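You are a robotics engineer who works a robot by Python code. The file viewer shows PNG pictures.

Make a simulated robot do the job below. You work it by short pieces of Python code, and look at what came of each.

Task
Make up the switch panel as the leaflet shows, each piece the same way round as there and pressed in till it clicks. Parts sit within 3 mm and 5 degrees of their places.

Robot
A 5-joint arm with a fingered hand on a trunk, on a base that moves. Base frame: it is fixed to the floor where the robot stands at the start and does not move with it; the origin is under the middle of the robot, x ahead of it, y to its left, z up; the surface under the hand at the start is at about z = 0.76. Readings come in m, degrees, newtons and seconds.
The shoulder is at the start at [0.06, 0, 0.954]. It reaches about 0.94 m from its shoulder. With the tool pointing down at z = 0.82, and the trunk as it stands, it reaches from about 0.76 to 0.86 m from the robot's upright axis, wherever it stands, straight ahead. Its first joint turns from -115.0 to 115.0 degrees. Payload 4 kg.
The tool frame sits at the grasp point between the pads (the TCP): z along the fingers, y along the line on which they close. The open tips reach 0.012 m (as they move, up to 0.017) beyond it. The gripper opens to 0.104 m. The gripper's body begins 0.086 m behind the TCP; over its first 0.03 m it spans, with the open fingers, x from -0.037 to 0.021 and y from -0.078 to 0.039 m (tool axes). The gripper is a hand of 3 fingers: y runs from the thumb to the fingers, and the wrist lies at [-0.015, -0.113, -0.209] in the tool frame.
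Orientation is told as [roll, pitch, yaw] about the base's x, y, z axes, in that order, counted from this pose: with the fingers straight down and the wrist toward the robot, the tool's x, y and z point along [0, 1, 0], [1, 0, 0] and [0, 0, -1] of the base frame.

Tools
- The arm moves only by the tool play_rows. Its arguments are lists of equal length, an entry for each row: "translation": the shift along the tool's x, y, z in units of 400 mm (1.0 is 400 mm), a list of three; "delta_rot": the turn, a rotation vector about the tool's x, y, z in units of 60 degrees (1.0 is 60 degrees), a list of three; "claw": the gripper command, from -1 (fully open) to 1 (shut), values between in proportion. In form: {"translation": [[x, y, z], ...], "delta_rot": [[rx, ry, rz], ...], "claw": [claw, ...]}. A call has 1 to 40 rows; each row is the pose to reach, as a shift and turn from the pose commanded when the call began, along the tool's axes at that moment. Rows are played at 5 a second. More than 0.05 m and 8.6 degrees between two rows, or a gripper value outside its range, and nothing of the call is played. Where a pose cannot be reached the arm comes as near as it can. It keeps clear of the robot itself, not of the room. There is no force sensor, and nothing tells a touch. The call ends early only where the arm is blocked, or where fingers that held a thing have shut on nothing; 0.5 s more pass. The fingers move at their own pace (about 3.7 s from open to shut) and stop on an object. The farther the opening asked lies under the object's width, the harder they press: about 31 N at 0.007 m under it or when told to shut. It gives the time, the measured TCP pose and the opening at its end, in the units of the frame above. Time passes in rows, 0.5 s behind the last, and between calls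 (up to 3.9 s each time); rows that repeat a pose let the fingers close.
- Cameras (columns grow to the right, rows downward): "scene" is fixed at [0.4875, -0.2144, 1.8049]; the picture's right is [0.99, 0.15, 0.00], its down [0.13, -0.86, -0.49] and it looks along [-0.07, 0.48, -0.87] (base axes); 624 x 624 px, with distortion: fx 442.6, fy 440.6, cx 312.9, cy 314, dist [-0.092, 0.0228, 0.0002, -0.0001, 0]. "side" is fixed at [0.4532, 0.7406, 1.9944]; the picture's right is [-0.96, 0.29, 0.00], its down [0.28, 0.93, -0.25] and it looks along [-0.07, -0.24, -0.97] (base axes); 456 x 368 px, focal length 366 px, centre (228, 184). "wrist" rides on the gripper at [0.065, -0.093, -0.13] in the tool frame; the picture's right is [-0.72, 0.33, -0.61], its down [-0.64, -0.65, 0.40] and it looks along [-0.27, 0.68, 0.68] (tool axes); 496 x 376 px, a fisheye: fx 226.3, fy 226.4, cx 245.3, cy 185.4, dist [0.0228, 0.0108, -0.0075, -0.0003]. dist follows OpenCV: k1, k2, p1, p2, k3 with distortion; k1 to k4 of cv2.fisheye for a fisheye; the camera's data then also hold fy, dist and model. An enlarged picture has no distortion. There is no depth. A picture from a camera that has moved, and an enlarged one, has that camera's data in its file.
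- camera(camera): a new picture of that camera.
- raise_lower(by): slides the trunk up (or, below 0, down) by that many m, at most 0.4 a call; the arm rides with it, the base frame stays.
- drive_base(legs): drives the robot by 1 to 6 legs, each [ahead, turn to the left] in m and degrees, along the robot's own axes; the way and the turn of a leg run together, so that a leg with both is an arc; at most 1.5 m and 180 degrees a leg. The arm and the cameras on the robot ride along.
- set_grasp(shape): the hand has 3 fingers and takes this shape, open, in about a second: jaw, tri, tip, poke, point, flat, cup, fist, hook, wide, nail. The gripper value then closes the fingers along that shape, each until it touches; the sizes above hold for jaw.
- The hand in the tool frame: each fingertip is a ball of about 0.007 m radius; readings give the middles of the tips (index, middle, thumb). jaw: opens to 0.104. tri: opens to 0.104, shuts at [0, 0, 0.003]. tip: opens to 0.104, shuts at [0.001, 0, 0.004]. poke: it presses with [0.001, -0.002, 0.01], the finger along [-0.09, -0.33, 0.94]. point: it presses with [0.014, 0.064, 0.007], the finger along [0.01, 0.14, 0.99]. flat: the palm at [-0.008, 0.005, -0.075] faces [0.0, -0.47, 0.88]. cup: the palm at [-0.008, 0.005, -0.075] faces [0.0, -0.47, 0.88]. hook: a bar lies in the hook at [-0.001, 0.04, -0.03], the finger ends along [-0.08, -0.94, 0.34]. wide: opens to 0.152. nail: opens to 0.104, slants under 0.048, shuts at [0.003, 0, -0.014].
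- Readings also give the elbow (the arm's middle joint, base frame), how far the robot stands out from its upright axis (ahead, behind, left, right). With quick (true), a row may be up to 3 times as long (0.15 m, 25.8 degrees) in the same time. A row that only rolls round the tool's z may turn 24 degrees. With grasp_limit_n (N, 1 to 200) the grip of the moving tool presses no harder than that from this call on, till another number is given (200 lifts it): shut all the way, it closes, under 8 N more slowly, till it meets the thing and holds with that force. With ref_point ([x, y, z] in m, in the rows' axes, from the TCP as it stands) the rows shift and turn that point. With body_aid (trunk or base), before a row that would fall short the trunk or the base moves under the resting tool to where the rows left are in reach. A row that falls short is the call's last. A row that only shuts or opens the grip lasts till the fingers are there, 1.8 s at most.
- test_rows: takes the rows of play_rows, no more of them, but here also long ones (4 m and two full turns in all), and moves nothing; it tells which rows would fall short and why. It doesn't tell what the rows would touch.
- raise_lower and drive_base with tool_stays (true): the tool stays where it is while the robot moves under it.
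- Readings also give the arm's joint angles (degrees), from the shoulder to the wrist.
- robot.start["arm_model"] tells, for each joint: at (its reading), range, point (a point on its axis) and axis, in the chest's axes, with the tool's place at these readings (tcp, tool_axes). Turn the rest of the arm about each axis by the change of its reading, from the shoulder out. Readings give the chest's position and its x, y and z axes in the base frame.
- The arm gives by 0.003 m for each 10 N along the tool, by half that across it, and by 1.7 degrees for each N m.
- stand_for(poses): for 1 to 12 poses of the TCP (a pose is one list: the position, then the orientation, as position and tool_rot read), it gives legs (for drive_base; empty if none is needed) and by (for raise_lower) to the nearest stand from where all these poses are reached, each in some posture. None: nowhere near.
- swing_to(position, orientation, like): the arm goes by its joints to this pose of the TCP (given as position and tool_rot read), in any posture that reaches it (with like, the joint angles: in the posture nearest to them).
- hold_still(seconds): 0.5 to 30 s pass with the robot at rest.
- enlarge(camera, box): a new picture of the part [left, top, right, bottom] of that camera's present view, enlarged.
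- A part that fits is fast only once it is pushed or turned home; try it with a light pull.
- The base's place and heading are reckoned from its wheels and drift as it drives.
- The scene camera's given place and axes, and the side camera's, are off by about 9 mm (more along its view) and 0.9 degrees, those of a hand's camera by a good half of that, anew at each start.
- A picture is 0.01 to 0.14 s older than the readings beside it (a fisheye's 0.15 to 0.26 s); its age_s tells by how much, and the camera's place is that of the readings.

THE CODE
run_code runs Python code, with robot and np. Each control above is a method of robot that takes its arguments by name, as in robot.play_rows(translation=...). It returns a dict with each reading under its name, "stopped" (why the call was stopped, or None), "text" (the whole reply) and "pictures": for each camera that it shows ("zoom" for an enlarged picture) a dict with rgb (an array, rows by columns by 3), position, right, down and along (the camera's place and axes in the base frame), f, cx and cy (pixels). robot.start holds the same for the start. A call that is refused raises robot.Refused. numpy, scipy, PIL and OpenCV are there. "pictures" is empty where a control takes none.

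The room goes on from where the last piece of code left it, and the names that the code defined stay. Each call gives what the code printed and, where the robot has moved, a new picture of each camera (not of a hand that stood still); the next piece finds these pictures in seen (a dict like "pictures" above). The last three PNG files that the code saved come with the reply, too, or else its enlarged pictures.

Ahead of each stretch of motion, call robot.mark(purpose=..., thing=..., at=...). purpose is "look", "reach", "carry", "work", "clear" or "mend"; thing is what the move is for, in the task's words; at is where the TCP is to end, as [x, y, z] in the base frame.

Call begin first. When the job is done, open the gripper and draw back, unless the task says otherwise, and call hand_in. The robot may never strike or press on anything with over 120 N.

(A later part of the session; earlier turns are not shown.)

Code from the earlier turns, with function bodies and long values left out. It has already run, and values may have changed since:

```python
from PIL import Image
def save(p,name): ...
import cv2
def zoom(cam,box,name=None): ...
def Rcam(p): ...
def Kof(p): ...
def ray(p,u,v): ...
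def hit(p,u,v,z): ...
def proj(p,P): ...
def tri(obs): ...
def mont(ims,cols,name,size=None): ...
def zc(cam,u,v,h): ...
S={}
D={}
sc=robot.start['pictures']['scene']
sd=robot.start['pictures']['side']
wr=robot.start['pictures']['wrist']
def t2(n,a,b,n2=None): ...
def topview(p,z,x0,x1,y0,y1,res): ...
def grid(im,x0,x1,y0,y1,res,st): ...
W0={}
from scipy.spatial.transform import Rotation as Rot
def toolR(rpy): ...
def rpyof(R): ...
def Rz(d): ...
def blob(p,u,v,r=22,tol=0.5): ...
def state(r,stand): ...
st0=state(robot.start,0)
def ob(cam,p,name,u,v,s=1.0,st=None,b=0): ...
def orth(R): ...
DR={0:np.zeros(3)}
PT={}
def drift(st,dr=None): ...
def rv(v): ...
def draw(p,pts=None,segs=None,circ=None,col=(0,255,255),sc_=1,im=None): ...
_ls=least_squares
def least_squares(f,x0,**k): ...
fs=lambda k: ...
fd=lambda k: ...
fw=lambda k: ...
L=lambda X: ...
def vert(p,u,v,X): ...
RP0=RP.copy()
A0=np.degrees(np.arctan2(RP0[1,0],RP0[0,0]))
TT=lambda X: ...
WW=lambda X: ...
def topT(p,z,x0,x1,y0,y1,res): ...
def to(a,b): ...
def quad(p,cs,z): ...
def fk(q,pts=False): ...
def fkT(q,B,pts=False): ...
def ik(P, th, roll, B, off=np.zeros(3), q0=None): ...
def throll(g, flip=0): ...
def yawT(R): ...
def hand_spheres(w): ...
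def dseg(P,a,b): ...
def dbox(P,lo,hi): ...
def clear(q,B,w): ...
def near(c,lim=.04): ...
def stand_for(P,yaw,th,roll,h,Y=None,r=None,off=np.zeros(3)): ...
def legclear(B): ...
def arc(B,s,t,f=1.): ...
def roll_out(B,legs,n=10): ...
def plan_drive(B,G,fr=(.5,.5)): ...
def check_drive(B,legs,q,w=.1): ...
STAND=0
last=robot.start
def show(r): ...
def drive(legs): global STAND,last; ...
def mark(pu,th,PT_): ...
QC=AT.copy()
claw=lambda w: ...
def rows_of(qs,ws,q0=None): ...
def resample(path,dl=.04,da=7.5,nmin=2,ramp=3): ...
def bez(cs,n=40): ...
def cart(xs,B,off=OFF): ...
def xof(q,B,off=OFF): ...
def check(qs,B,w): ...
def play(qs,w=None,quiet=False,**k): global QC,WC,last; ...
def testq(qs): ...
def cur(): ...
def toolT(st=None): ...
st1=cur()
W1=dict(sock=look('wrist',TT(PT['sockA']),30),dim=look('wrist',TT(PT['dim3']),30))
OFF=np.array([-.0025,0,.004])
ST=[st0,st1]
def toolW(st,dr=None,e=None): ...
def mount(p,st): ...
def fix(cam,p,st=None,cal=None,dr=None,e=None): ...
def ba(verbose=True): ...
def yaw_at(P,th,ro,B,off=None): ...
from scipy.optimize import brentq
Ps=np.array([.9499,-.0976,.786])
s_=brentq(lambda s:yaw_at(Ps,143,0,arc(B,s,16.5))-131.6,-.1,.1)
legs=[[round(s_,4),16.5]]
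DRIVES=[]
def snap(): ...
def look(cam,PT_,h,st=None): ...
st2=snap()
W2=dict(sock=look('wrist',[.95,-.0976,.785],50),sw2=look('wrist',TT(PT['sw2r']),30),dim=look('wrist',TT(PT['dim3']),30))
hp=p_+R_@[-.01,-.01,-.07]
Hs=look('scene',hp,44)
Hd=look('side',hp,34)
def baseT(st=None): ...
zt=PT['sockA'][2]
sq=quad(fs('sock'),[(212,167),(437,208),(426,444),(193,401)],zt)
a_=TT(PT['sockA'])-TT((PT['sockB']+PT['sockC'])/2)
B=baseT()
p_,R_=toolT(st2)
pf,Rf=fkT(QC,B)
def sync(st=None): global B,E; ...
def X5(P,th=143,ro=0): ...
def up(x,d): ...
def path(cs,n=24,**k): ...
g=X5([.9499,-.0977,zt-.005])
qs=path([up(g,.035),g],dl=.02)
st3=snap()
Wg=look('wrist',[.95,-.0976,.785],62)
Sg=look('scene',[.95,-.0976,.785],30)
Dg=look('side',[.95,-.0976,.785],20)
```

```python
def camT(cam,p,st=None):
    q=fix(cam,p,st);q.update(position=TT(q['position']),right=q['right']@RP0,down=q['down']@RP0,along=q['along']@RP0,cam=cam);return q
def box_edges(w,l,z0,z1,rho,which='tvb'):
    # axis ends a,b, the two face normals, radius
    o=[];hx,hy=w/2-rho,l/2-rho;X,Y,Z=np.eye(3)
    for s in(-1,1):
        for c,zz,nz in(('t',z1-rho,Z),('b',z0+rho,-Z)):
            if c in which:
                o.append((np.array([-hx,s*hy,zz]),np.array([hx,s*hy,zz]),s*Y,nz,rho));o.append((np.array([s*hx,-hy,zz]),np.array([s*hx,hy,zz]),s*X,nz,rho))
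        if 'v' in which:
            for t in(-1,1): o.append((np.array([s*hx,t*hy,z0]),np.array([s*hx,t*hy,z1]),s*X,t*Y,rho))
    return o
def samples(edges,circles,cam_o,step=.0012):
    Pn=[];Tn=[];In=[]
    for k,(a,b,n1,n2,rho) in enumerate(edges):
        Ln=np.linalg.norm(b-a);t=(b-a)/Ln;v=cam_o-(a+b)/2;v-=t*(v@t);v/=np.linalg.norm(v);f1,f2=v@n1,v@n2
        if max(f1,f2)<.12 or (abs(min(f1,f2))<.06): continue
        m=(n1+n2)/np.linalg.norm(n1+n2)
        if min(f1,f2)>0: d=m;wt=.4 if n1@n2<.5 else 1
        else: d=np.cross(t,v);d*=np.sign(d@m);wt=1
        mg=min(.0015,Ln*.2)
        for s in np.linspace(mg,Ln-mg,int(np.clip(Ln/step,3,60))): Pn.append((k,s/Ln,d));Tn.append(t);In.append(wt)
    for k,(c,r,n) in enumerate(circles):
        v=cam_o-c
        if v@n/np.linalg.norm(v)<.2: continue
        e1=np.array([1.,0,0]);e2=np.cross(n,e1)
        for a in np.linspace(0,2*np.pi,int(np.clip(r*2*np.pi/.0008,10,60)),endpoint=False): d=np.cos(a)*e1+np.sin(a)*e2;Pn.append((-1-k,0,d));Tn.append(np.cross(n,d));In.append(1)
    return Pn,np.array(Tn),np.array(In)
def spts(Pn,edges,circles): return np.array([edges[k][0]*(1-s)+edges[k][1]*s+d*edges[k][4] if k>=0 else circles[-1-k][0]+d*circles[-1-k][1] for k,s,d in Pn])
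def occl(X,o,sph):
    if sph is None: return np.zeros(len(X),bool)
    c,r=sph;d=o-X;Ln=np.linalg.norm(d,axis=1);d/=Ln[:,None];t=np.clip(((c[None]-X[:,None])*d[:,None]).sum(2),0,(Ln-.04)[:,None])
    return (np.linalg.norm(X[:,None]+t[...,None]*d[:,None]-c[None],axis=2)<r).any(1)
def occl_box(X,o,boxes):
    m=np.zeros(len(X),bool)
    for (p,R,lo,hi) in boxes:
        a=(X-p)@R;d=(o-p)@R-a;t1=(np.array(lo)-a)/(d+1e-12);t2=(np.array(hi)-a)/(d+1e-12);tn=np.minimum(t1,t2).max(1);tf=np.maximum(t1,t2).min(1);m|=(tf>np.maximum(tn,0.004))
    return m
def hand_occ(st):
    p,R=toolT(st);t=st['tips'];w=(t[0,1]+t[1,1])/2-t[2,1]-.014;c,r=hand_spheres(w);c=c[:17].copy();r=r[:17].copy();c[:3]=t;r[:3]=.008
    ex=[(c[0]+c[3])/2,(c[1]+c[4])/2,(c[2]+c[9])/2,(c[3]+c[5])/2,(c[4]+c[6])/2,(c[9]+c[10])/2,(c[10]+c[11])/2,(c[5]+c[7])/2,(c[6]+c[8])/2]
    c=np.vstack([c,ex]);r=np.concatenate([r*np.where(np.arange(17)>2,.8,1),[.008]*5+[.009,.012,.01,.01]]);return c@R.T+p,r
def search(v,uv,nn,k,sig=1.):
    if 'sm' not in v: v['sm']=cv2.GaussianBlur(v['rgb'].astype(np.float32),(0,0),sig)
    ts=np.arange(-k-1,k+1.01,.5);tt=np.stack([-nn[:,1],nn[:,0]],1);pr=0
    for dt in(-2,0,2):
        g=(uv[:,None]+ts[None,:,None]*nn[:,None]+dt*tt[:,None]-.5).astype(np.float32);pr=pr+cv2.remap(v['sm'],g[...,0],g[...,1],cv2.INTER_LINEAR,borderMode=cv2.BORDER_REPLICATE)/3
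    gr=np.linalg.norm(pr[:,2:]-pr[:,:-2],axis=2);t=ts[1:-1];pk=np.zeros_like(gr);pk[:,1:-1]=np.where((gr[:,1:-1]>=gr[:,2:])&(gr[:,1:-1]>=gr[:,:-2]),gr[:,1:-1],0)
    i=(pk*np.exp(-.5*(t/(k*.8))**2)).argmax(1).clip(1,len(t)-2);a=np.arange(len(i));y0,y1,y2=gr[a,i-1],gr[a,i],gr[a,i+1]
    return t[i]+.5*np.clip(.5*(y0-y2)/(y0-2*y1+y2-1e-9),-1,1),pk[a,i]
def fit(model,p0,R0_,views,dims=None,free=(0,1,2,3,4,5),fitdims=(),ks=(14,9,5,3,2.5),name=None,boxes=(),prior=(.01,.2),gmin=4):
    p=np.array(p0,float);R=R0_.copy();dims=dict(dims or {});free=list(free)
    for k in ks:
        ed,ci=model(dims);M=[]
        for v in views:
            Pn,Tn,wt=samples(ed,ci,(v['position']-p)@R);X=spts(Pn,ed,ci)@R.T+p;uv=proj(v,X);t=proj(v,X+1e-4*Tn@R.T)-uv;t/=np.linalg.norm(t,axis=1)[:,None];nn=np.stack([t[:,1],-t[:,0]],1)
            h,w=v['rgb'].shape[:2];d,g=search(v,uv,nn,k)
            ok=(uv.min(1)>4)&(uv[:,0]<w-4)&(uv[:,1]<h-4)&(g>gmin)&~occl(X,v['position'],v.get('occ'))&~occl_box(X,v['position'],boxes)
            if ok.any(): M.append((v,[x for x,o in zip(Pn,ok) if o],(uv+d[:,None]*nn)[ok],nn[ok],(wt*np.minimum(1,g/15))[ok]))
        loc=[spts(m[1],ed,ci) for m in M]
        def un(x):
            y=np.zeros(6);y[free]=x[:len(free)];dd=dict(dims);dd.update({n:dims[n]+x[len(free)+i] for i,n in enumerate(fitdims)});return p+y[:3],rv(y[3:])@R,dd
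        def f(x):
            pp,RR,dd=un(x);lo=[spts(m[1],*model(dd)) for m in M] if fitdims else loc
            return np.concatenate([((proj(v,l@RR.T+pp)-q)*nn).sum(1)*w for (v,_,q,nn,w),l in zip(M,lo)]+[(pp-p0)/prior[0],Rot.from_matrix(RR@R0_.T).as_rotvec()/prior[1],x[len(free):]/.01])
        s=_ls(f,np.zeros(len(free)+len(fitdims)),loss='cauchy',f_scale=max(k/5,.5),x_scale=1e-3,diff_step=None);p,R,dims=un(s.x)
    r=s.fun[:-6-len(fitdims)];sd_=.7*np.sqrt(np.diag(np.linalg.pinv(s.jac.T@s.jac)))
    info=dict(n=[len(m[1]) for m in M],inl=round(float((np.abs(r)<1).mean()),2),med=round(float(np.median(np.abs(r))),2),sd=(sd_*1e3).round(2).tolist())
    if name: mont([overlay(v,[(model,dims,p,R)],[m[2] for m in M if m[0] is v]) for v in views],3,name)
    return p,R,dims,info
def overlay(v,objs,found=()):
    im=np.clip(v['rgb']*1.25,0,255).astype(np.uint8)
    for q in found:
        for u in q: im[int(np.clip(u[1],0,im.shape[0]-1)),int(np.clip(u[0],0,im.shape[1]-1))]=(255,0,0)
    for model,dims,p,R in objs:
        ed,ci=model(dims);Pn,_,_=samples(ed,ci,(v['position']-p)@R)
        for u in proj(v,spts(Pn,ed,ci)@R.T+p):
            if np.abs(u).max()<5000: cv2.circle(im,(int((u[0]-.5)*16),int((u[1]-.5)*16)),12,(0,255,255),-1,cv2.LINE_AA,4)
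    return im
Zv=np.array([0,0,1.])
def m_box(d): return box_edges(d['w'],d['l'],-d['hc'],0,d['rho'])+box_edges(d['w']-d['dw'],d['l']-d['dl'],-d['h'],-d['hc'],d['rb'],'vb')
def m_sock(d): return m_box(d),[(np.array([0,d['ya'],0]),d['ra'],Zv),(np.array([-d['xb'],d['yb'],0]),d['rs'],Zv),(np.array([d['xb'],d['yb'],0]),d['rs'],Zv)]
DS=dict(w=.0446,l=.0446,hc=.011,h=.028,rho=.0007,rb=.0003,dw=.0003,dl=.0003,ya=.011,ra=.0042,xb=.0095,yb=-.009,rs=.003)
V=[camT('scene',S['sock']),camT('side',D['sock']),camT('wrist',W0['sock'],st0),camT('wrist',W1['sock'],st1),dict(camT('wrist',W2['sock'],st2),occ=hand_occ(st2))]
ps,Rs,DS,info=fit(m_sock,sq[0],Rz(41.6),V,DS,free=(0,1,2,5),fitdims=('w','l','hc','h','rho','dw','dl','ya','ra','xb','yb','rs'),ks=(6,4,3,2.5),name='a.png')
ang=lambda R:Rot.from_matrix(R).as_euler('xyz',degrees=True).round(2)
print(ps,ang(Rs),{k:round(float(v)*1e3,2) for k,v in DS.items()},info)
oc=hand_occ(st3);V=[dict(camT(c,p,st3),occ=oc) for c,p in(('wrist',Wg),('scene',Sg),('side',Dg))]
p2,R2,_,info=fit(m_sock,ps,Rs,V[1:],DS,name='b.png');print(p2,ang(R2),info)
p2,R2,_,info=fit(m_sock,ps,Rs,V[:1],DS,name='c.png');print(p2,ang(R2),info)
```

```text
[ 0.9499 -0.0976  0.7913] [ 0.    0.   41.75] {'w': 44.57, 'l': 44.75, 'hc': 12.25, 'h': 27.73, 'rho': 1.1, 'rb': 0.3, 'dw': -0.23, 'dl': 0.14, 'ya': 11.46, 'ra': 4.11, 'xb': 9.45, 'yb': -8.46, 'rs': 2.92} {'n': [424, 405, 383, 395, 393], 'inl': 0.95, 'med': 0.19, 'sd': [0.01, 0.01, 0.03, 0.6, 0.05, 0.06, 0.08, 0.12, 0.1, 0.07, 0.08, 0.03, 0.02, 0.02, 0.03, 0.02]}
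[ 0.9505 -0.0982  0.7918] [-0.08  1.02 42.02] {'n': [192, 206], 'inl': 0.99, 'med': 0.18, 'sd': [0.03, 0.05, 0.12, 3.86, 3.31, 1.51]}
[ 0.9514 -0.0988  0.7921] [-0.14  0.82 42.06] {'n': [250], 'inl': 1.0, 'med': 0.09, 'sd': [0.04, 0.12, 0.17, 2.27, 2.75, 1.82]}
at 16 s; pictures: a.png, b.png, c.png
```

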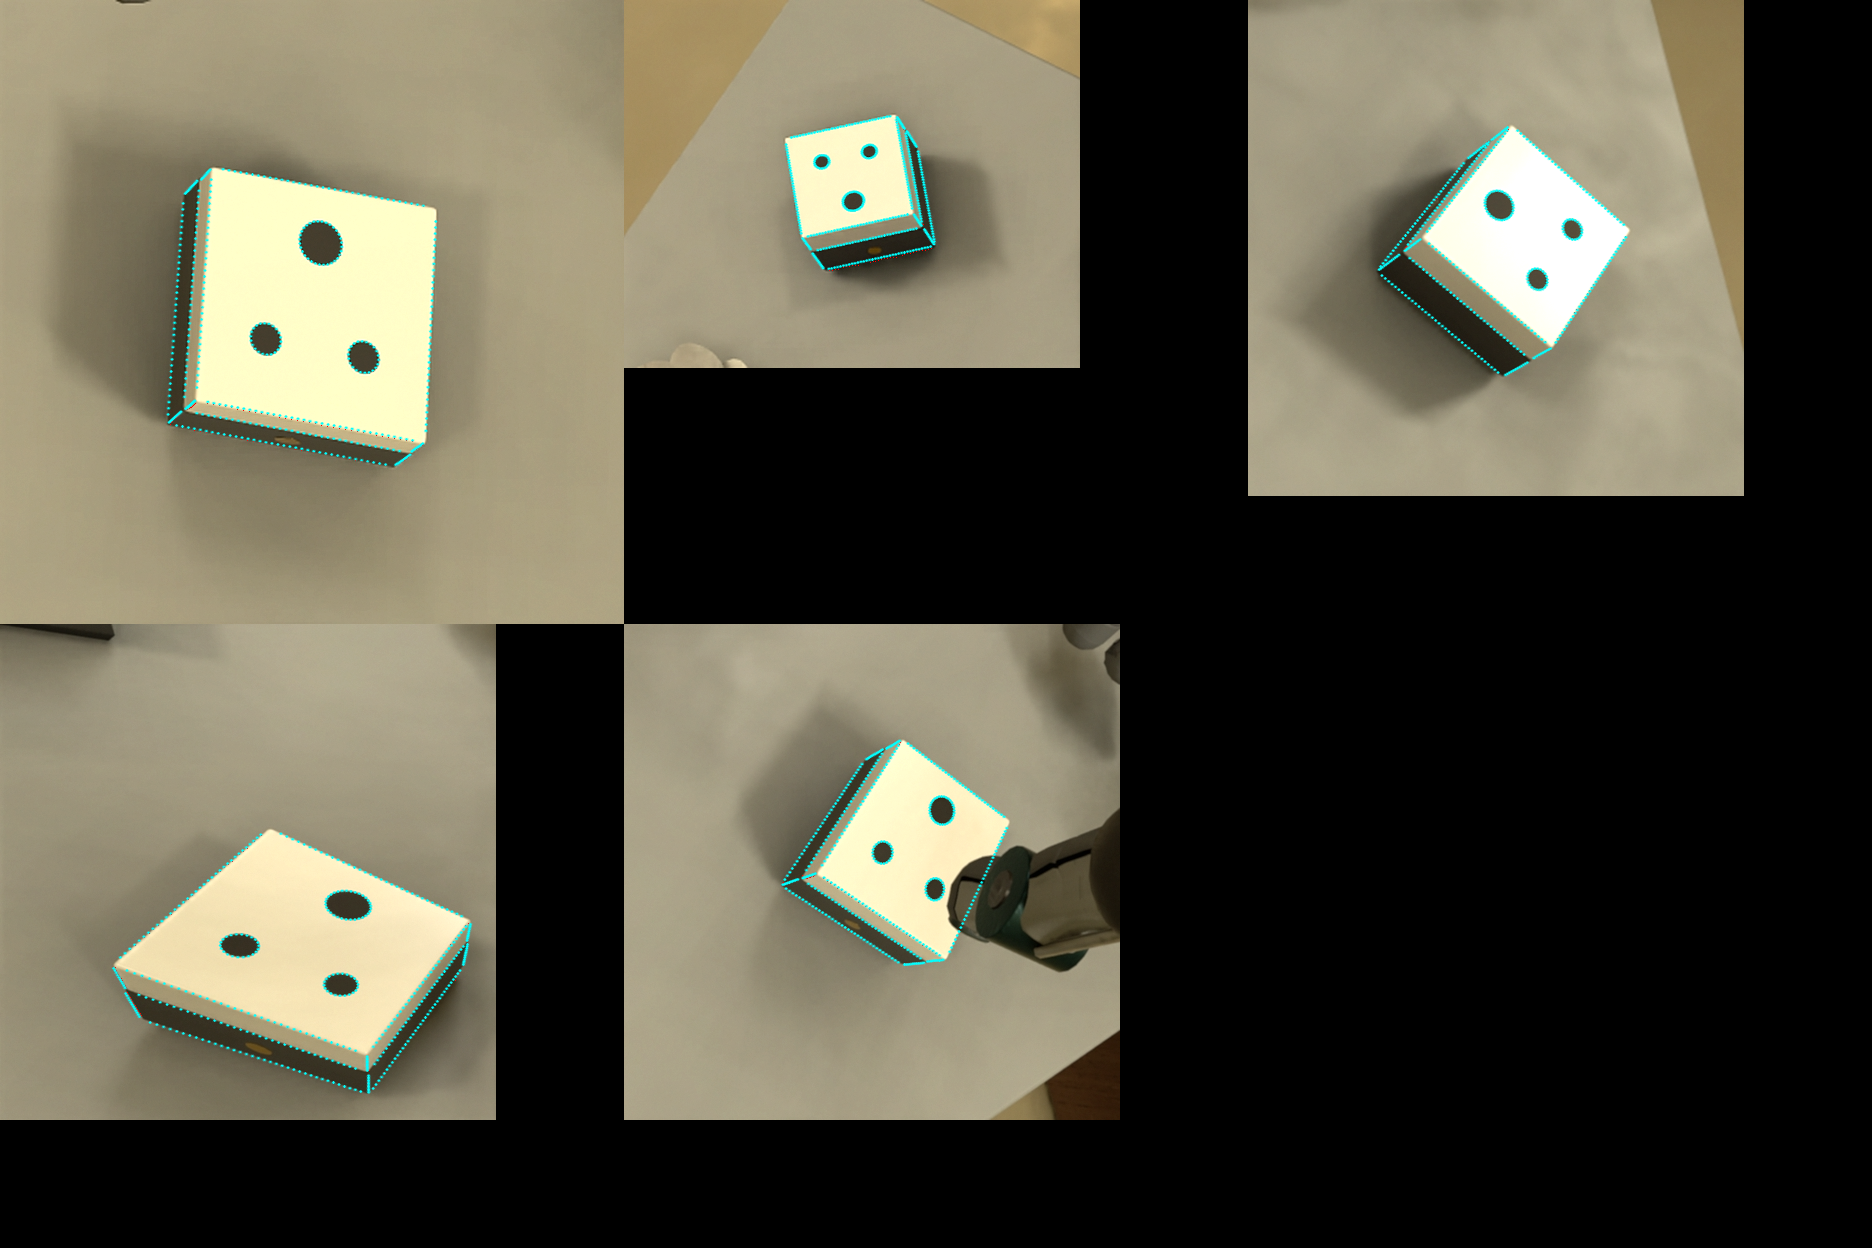

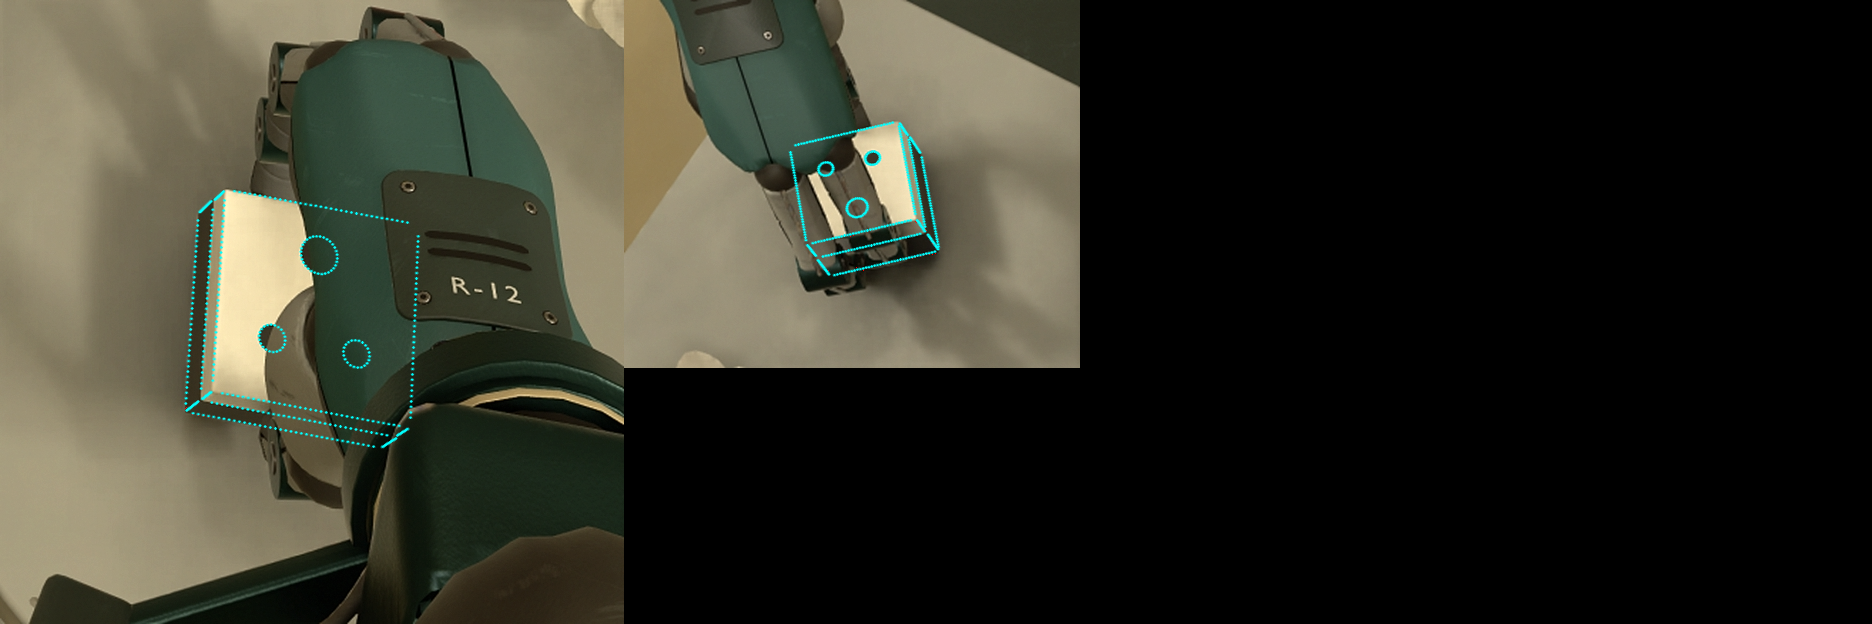

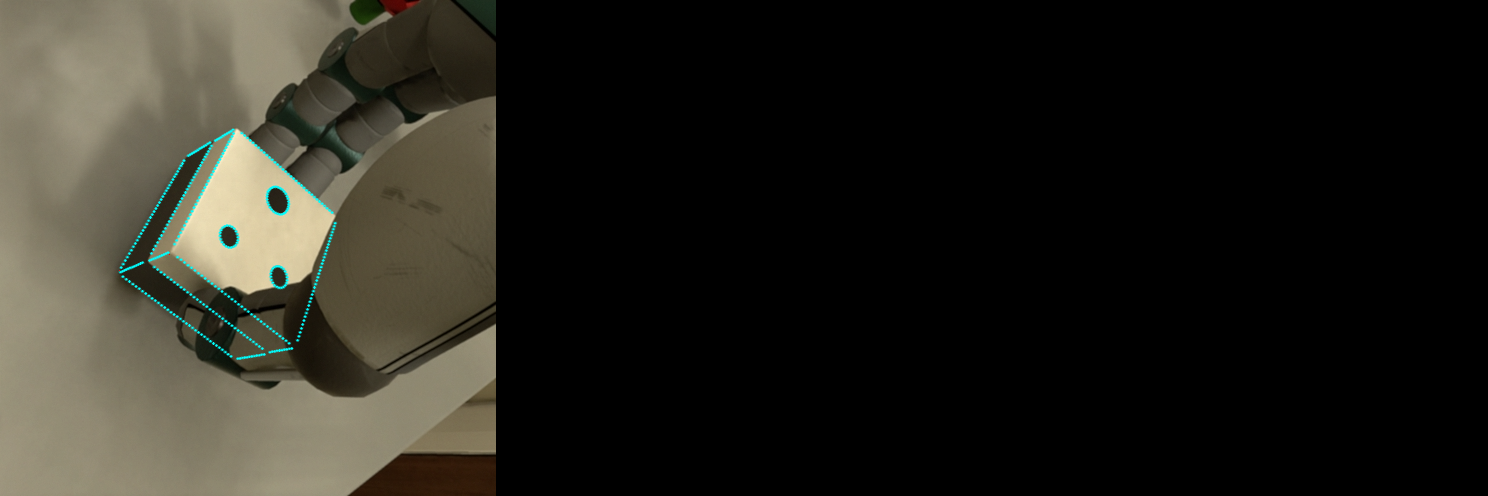

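```python
sync(st3);x0=xof(QC,B,OFF)
G,r_,az=stand_for([-.0675,0,.81],90,143,0,15,Y=-.52,off=OFF);print(G,r_,az)
qc=ik([-.0675,-.03,.872],143,0,G,OFF);print(qc)
qs=path([up(x0,.07),xof(qc,B,OFF)],dl=.035);check(qs,B,.045)
mark('carry','socket',[-.0675,0,.82]);play(qs)
def inhand(model,dims,hp,hR,name='a.png',h=58,ks=(14,9,5,3,2.5),**k):
    st=snap();p_,R_=toolT(st);pic=look('wrist',p_+R_@(hp+hR@[0,0,-.01]),h,st)
    p,R,_,info=fit(model,p_+R_@hp,R_@hR,[dict(camT('wrist',pic,st),occ=hand_occ(st))],dims,name=name,ks=ks,**k)
    print('in hand',(R_.T@(p-p_)*1e3).round(1),'part rot',ang(R),info);return R_.T@(p-p_),R_.T@R
p_,R_=toolT(st3);HP,HR=R_.T@(p2-p_),R_.T@R2;print(HP)
HP,HR=inhand(m_sock,DS,HP,HR)
# panel model from the fixed cameras
def m_panel(d):
    e=[];X,Y,Z=np.eye(3);a,b=d['sl']/2,d['sw']/2
    for s in(-1,1):
        e.append((np.array([-a,s*b,0]),np.array([a,s*b,0]),Z,Z,0));e.append((np.array([s*a,-b,0]),np.array([s*a,b,0]),Z,Z,0))
        A,Bq=d['ol']/2,d['ow']/2
        e.append((np.array([-A+.005,s*Bq,0]),np.array([A-.005,s*Bq,0]),Z,Z,0));e.append((np.array([s*A,-Bq+.005,0]),np.array([s*A,Bq-.005,0]),Z,Z,0))
        for i in range(9):
            for t in(-1,1): x=(i-4)*d['pi']+t*d['tw']/2;e.append((np.array([x,s*.0237,0]),np.array([x,s*.0313,0]),Z,Z,0))
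    return e,[]
DP=dict(sl=.180,sw=.0454,ol=.2215,ow=.0826,pi=.02246,tw=.0012)
pc=TT(np.mean([PT[f'{a}{i}'] for a in 'NF' for i in range(9)],0))
V=[camT('scene',S[k]) for k in('pL','pR')]+[camT('side',D[k]) for k in('pL','pR')]
PP,PR,DP,info=fit(m_panel,pc,np.eye(3),V,DP,free=(0,1,2,5),fitdims=tuple(DP),ks=(2.5,2,2),name='b.png')
print(pc,PP,ang(PR),{k:round(float(v)*1e3,2) for k,v in DP.items()},info)
```

```text
[-0.1129 -0.52   15.    ] 0.504 90.0
[-74.9941   5.2639   0.     125.5636   0.      12.1725   0.    ]
8 rows; clearance {'heads': 0.037} joint margin [ 22.  23.  21. 103. 172.]
{'stopped': None, 'time_s': 17.6, 'position': [0.8276, -0.0667, 0.8731], 'tool_rot': [0.3, -0.1, 72.7], 'gripper_width': 0.0383, 'fingertips': [[0.0065, 0.025, 0.0038], [-0.0116, 0.0252, 0.0046], [0.0001, -0.0296, 0.0034]], 'joint angles': [-75.3, 5.6, 0.0, 125.7, 0.0, 11.7, 0.4], 'robot x, y, heading': [0.6458, -0.5203, -2.0], 'chest position': [0.6422, -0.5237, 0.9533]}
[-0.0024 -0.0021 -0.0015]
in hand [-2.3 -2.3 -1.6] part rot [ 0.22  1.23 25.71] {'n': [270], 'inl': 0.96, 'med': 0.12, 'sd': [0.03, 0.12, 0.16, 2.41, 2.83, 1.92]}
[-0.0038  0.0016  0.8089] [-0.0039  0.0016  0.8089] [ 0.    0.   -0.05] {'sl': 180.38, 'sw': 45.63, 'ol': 221.75, 'ow': 82.03, 'pi': 22.46, 'tw': 1.47} {'n': [480, 305, 326, 318], 'inl': 1.0, 'med': 0.09, 'sd': [0.02, 0.01, 0.02, 0.17, 0.04, 0.03, 0.04, 0.03, 0.01, 0.03]}
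at 18 s; pictures: scene, wrist, side, a.png, b.png
```

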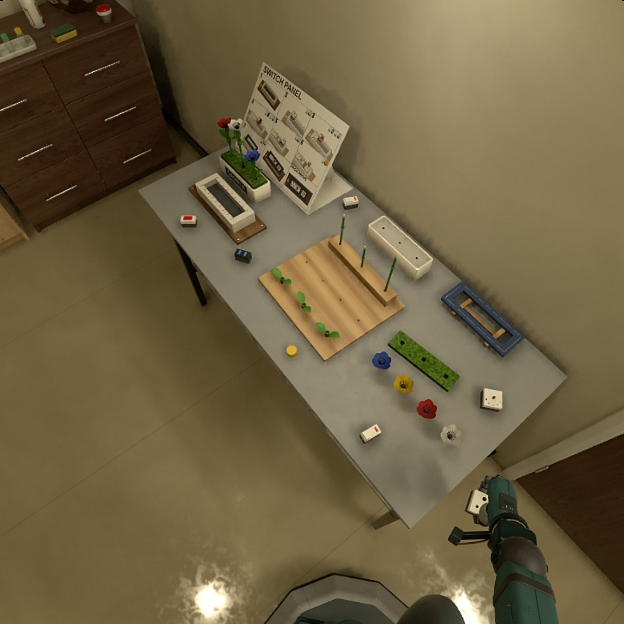

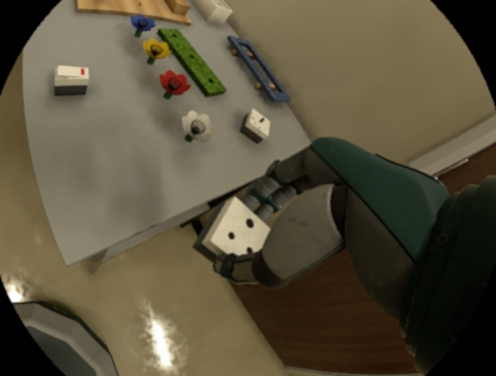

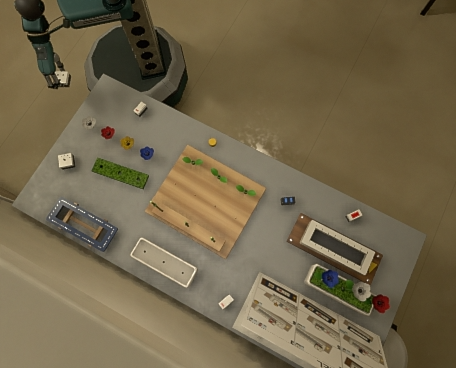

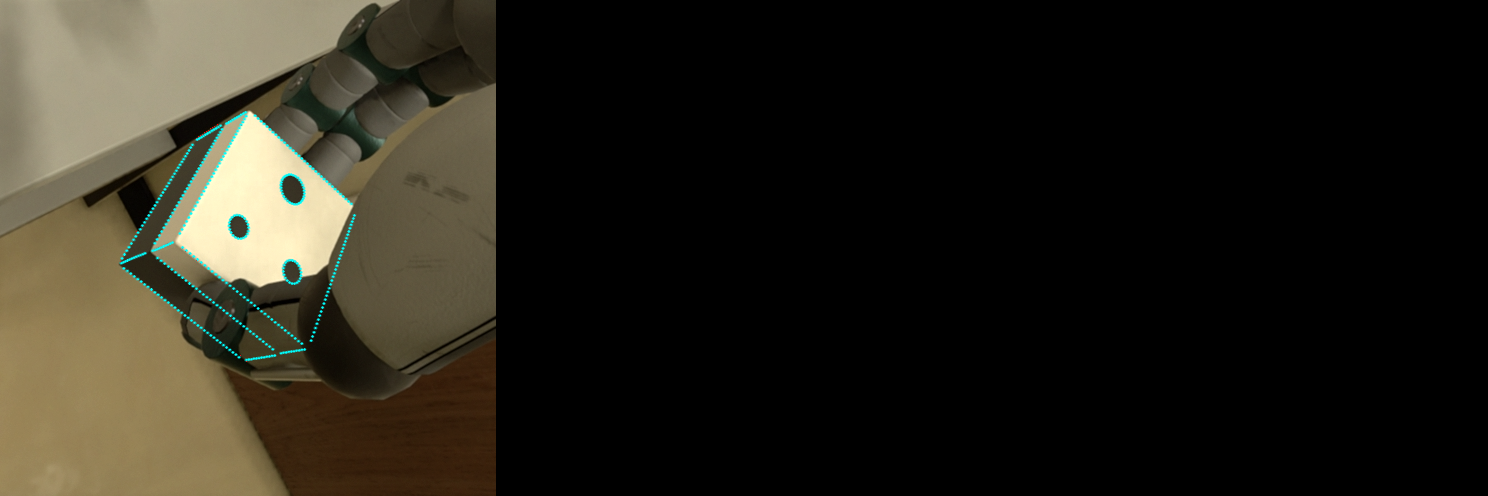

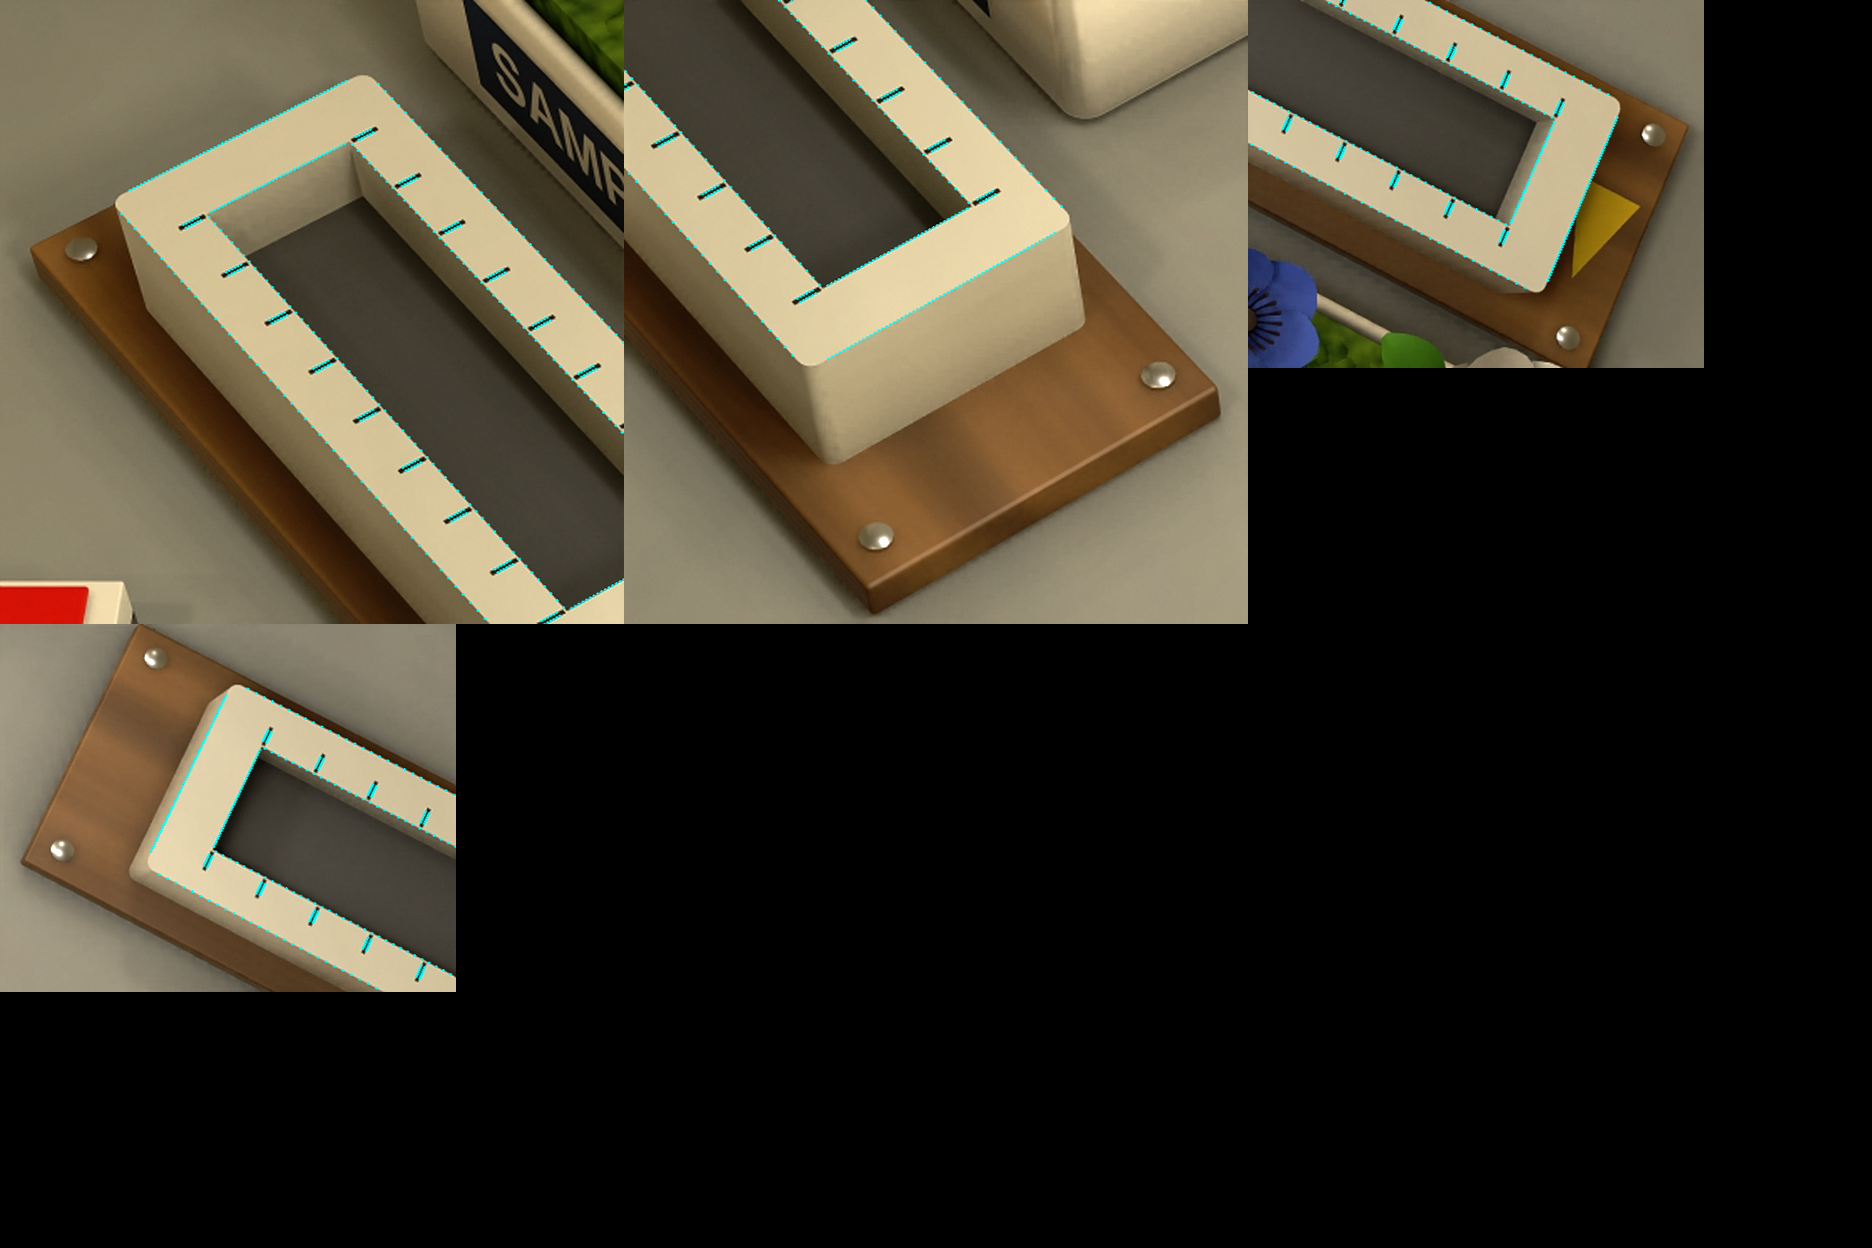

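```python
def slot(c,dz=0.): return PP+PR@np.array([(c-4)*DP['pi'],0,dz])   # c: centre in slot units from the left end
def place_stand(P,hp,hR,h,yaw=90-.05,flip=0,**k):
    th,ro=throll(-hR[:,2],flip);R=fk([0,20,0,100,0,th-120,ro])[1]
    return stand_for(P,yaw-(yawT(R@hR)-yawT(R)),th,ro,h,off=hp,**k)+(round(th,2),round(ro,2))
sync();G=place_stand(slot(1),HP,HR,15,Y=-.52);print(G);G=G[0]
G1=arc(G,.07,0);legs=plan_drive(B,G1,(.25,.5,.25));check_drive(B,legs,QC,.045)
mark('carry','socket',slot(1,.02));B_before=B.copy();drive(legs)
def locate(model,dims,P,R,at=None,h=100,name='a.png',boxes=(),ks=(30,22,14,8,5,3,2.5),init=None,rng=.04,pics=None):
    # finds the base's drift from the wrist camera's view of a known thing
    st=snap();pic=pics or look('wrist',P if at is None else at,h,st);v=dict(camT('wrist',pic,st),occ=hand_occ(st))
    sm=cv2.GaussianBlur(pic['rgb'].astype(np.float32),(0,0),2.);gx=cv2.Sobel(sm,-1,1,0);gy=cv2.Sobel(sm,-1,0,1)
    ed,ci=model(dims);Pn,Tn,_=samples(ed,ci,(v['position']-P)@R,.003);lo=spts(Pn,ed,ci);best=(-1,)
    for dy_ in(-3,-1.5,0,1.5,3):
        RR=Rz(dy_)@R;X0=lo@RR.T+P;t=proj(v,X0+1e-4*Tn@RR.T)-proj(v,X0);t/=np.linalg.norm(t,axis=1)[:,None]
        for dx in np.arange(-rng,rng,.0015):
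            for dy in np.arange(-rng,rng,.0015):
                uv=proj(v,X0+[dx,dy,0]).astype(int);ok=(uv.min(1)>=0)&(uv[:,0]<sm.shape[1])&(uv[:,1]<sm.shape[0]);u=uv[ok]
                sc_=np.minimum(np.abs(gx[u[:,1],u[:,0]]*t[ok,1:]-gy[u[:,1],u[:,0]]*t[ok,:1]).sum(1),150).sum()
                if sc_>best[0]: best=(sc_,np.array([dx,dy,0]),RR)
    p,Rr,_,info=fit(model,P+best[1],best[2],[v],dims,free=(0,1,2,5),name=name,boxes=boxes,ks=(8,5,3,2.5))
    dyaw=yawT(R)-yawT(Rr);dyaw=(dyaw+180)%360-180;print('seen off by',((p-P)*1e3).round(1),round(-dyaw,2),info)
    Rd,td=drift(st);b=np.array([*st['base'][:2],0]);bT=TT(Rd@b+td);bn=WW(Rz(dyaw)@(bT-p)+P)
    DR[STAND]=np.array([*(bn-b)[:2],DR[STAND][2]+np.radians(dyaw)]);print('base T',baseT());return p[2]-P[2]
def heldbox(d): p_,R_=toolT();return [(p_+R_@HP,R_@HR,[-d['w']/2-.001,-d['l']/2-.001,-d['h']-.001],[d['w']/2+.001,d['l']/2+.001,.001])]
Bo=baseT();locate(m_panel,DP,PP,PR,boxes=heldbox(DS));DRIVES.append((B_before,legs,Bo,baseT()))
```

```text
(array([-0.1193, -0.52  , 15.    ]), 0.506, 89.8, np.float64(143.13), np.float64(-1.56))
legs [[-0.3392, -52.25], [-0.6784, 0.0], [-0.3392, 25.43]] end [-0.0516 -0.502  15.007 ] leg clr 0.07 Y -0.617 -0.476 tcpY max -0.002 {'flowers': 0.044}
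{'stopped': 'stopped in leg 2: the held thing left the tool; the commanded pose is now the measured one', 'time_s': 23.4, 'position': [0.6135, 0.0654, 0.8746], 'tool_rot': [0.3, 0.0, 22.3], 'gripper_width': 0.0, 'fingertips': [[0.0072, 0.0045, 0.004], [-0.0113, 0.0023, 0.0029], [-0.0008, -0.0015, 0.0022]], 'joint angles': [-75.3, 5.4, 0.0, 125.6, 0.0, 12.0, 0.3], 'robot x, y, heading': [0.1476, -0.081, -52.6], 'chest position': [0.1458, -0.0831, 0.953]}
base T [ 0.604  -0.5516 -8.6451]
Traceback (most recent call last):
  File "code24", line 11, in locate
    st=snap();pic=pics or look('wrist',P if at is None else at,h,st);v=dict(camT('wrist',pic,st),occ=hand_occ(st))
                          ~~~~^^^^^^^^^^^^^^^^^^^^^^^^^^^^^^^^^^^^^^
  File "code19", line 13, in look
    u,v=proj(fix(cam,full,st or cur()),WW(PT_))[0];return zc(cam,u,v,h)
                                                          ~~^^^^^^^^^^^
  File "code4", line 11, in zc
    return zoom(cam,[u-h*1.32,v-h,u+h*1.32,v+h])
  File "code2", line 4, in zoom
    z=robot.enlarge(camera=cam,box=[int(b) for b in box])['pictures']['zoom']
      ~~~~~~~~~~~~~^^^^^^^^^^^^^^^^^^^^^^^^^^^^^^^^^^^^^^
Refused: -221 is not a number from 0 to 496
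at 23 s; pictures: scene, wrist, side
```

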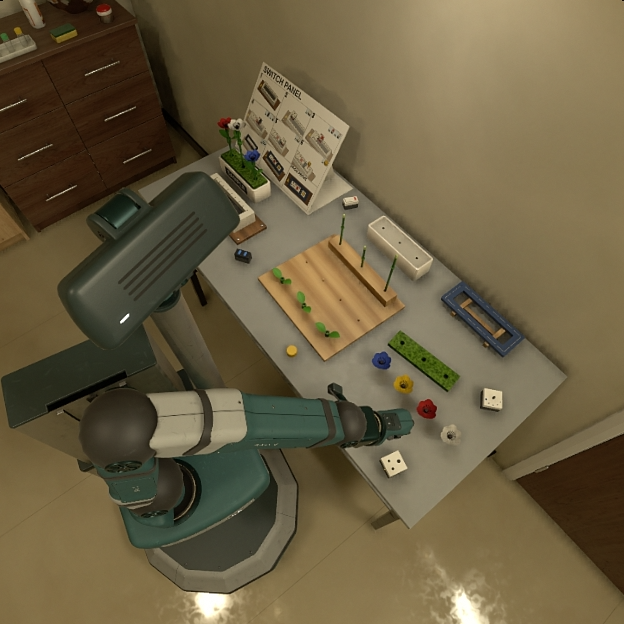

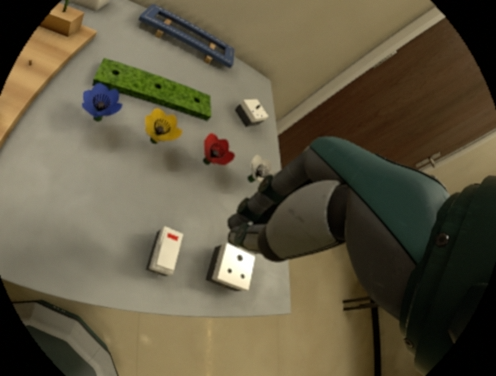

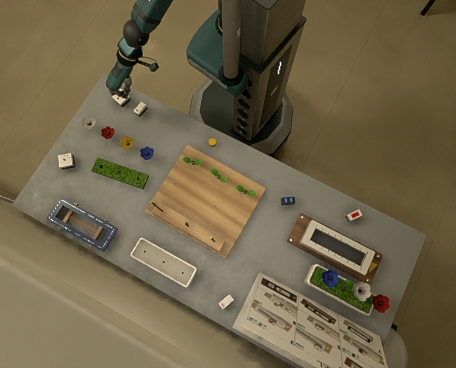

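```python
print(last['text'])
p_,R_=toolT(st3)
for n,a,b in[('index distal',(282,103),(884,128)),('index prox',(337,45),(898,68)),('thumb',(215,322),(898,455))]:
    X,e=tri([(camT('wrist',Wg,st3),*a),(camT('scene',Sg),b[0]-624,b[1])]);print(n,(R_.T@(X-p_)*1e3).round(1),e)
def zc(cam,u,v,h):
    W_,H_=dict(scene=(624,624),side=(456,368),wrist=(496,376))[cam];hw=h*W_/H_
    u=np.clip(u,hw,W_-hw);v=np.clip(v,h,H_-h);return zoom(cam,[u-hw,v-h,u+hw,v+h])
st4=snap()
Sd=zc('scene',394,464,26);Wd=zc('wrist',232,268,36);Ww=zc('wrist',166,250,34);Dd=zc('side',121,98,20);Sf=zc('scene',420,400,56);Wm=zc('wrist',253,112,25)
tp=st3['tips']@R_.T+p_
mont([Sd['rgb'],Wd['rgb'],Dd['rgb'],Sf['rgb'],Ww['rgb'],Wm['rgb']],3,'a.png')
Image.fromarray(draw(camT('wrist',Wg,st3),circ=[(t,.007) for t in tp],pts=tp,sc_=2)).save('b.png')
```

```text
time_s: 23.4
position: [0.6135, 0.0654, 0.8746]
tool_rot: [0.3, 0.0, 22.3]
gripper_width: 0.0
shape: jaw
fingertips: [[0.0072, 0.0045, 0.004], [-0.0113, 0.0023, 0.0029], [-0.0008, -0.0015, 0.0022]]
joint angles: [-75.3, 5.4, 0.0, 125.6, 0.0, 12.0, 0.3]
elbow: [0.2469, -0.1023, 1.2874]
trunk travel left (down, up): [-0.467, 0.523]
robot x, y, heading: [0.1476, -0.081, -52.6]
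stands out: [0.286, 0.286, 0.506, 0.326]
chest position: [0.1458, -0.0831, 0.953]
chest axes: [[0.6054, -0.7959, -0.0013], [0.7959, 0.6054, -0.0002], [0.001, -0.0009, 1.0]]
stopped in leg 2: the held thing left the tool; the commanded pose is now the measured one
index distal [13.4 34.3 -7.8] [0.0007, 0.0007]
index prox [ 16.   42.1 -32.2] [0.0004, 0.0004]
thumb [  7.4 -37.  -13.8] [0.0007, 0.0007]
at 23 s; pictures: a.png, b.png
```

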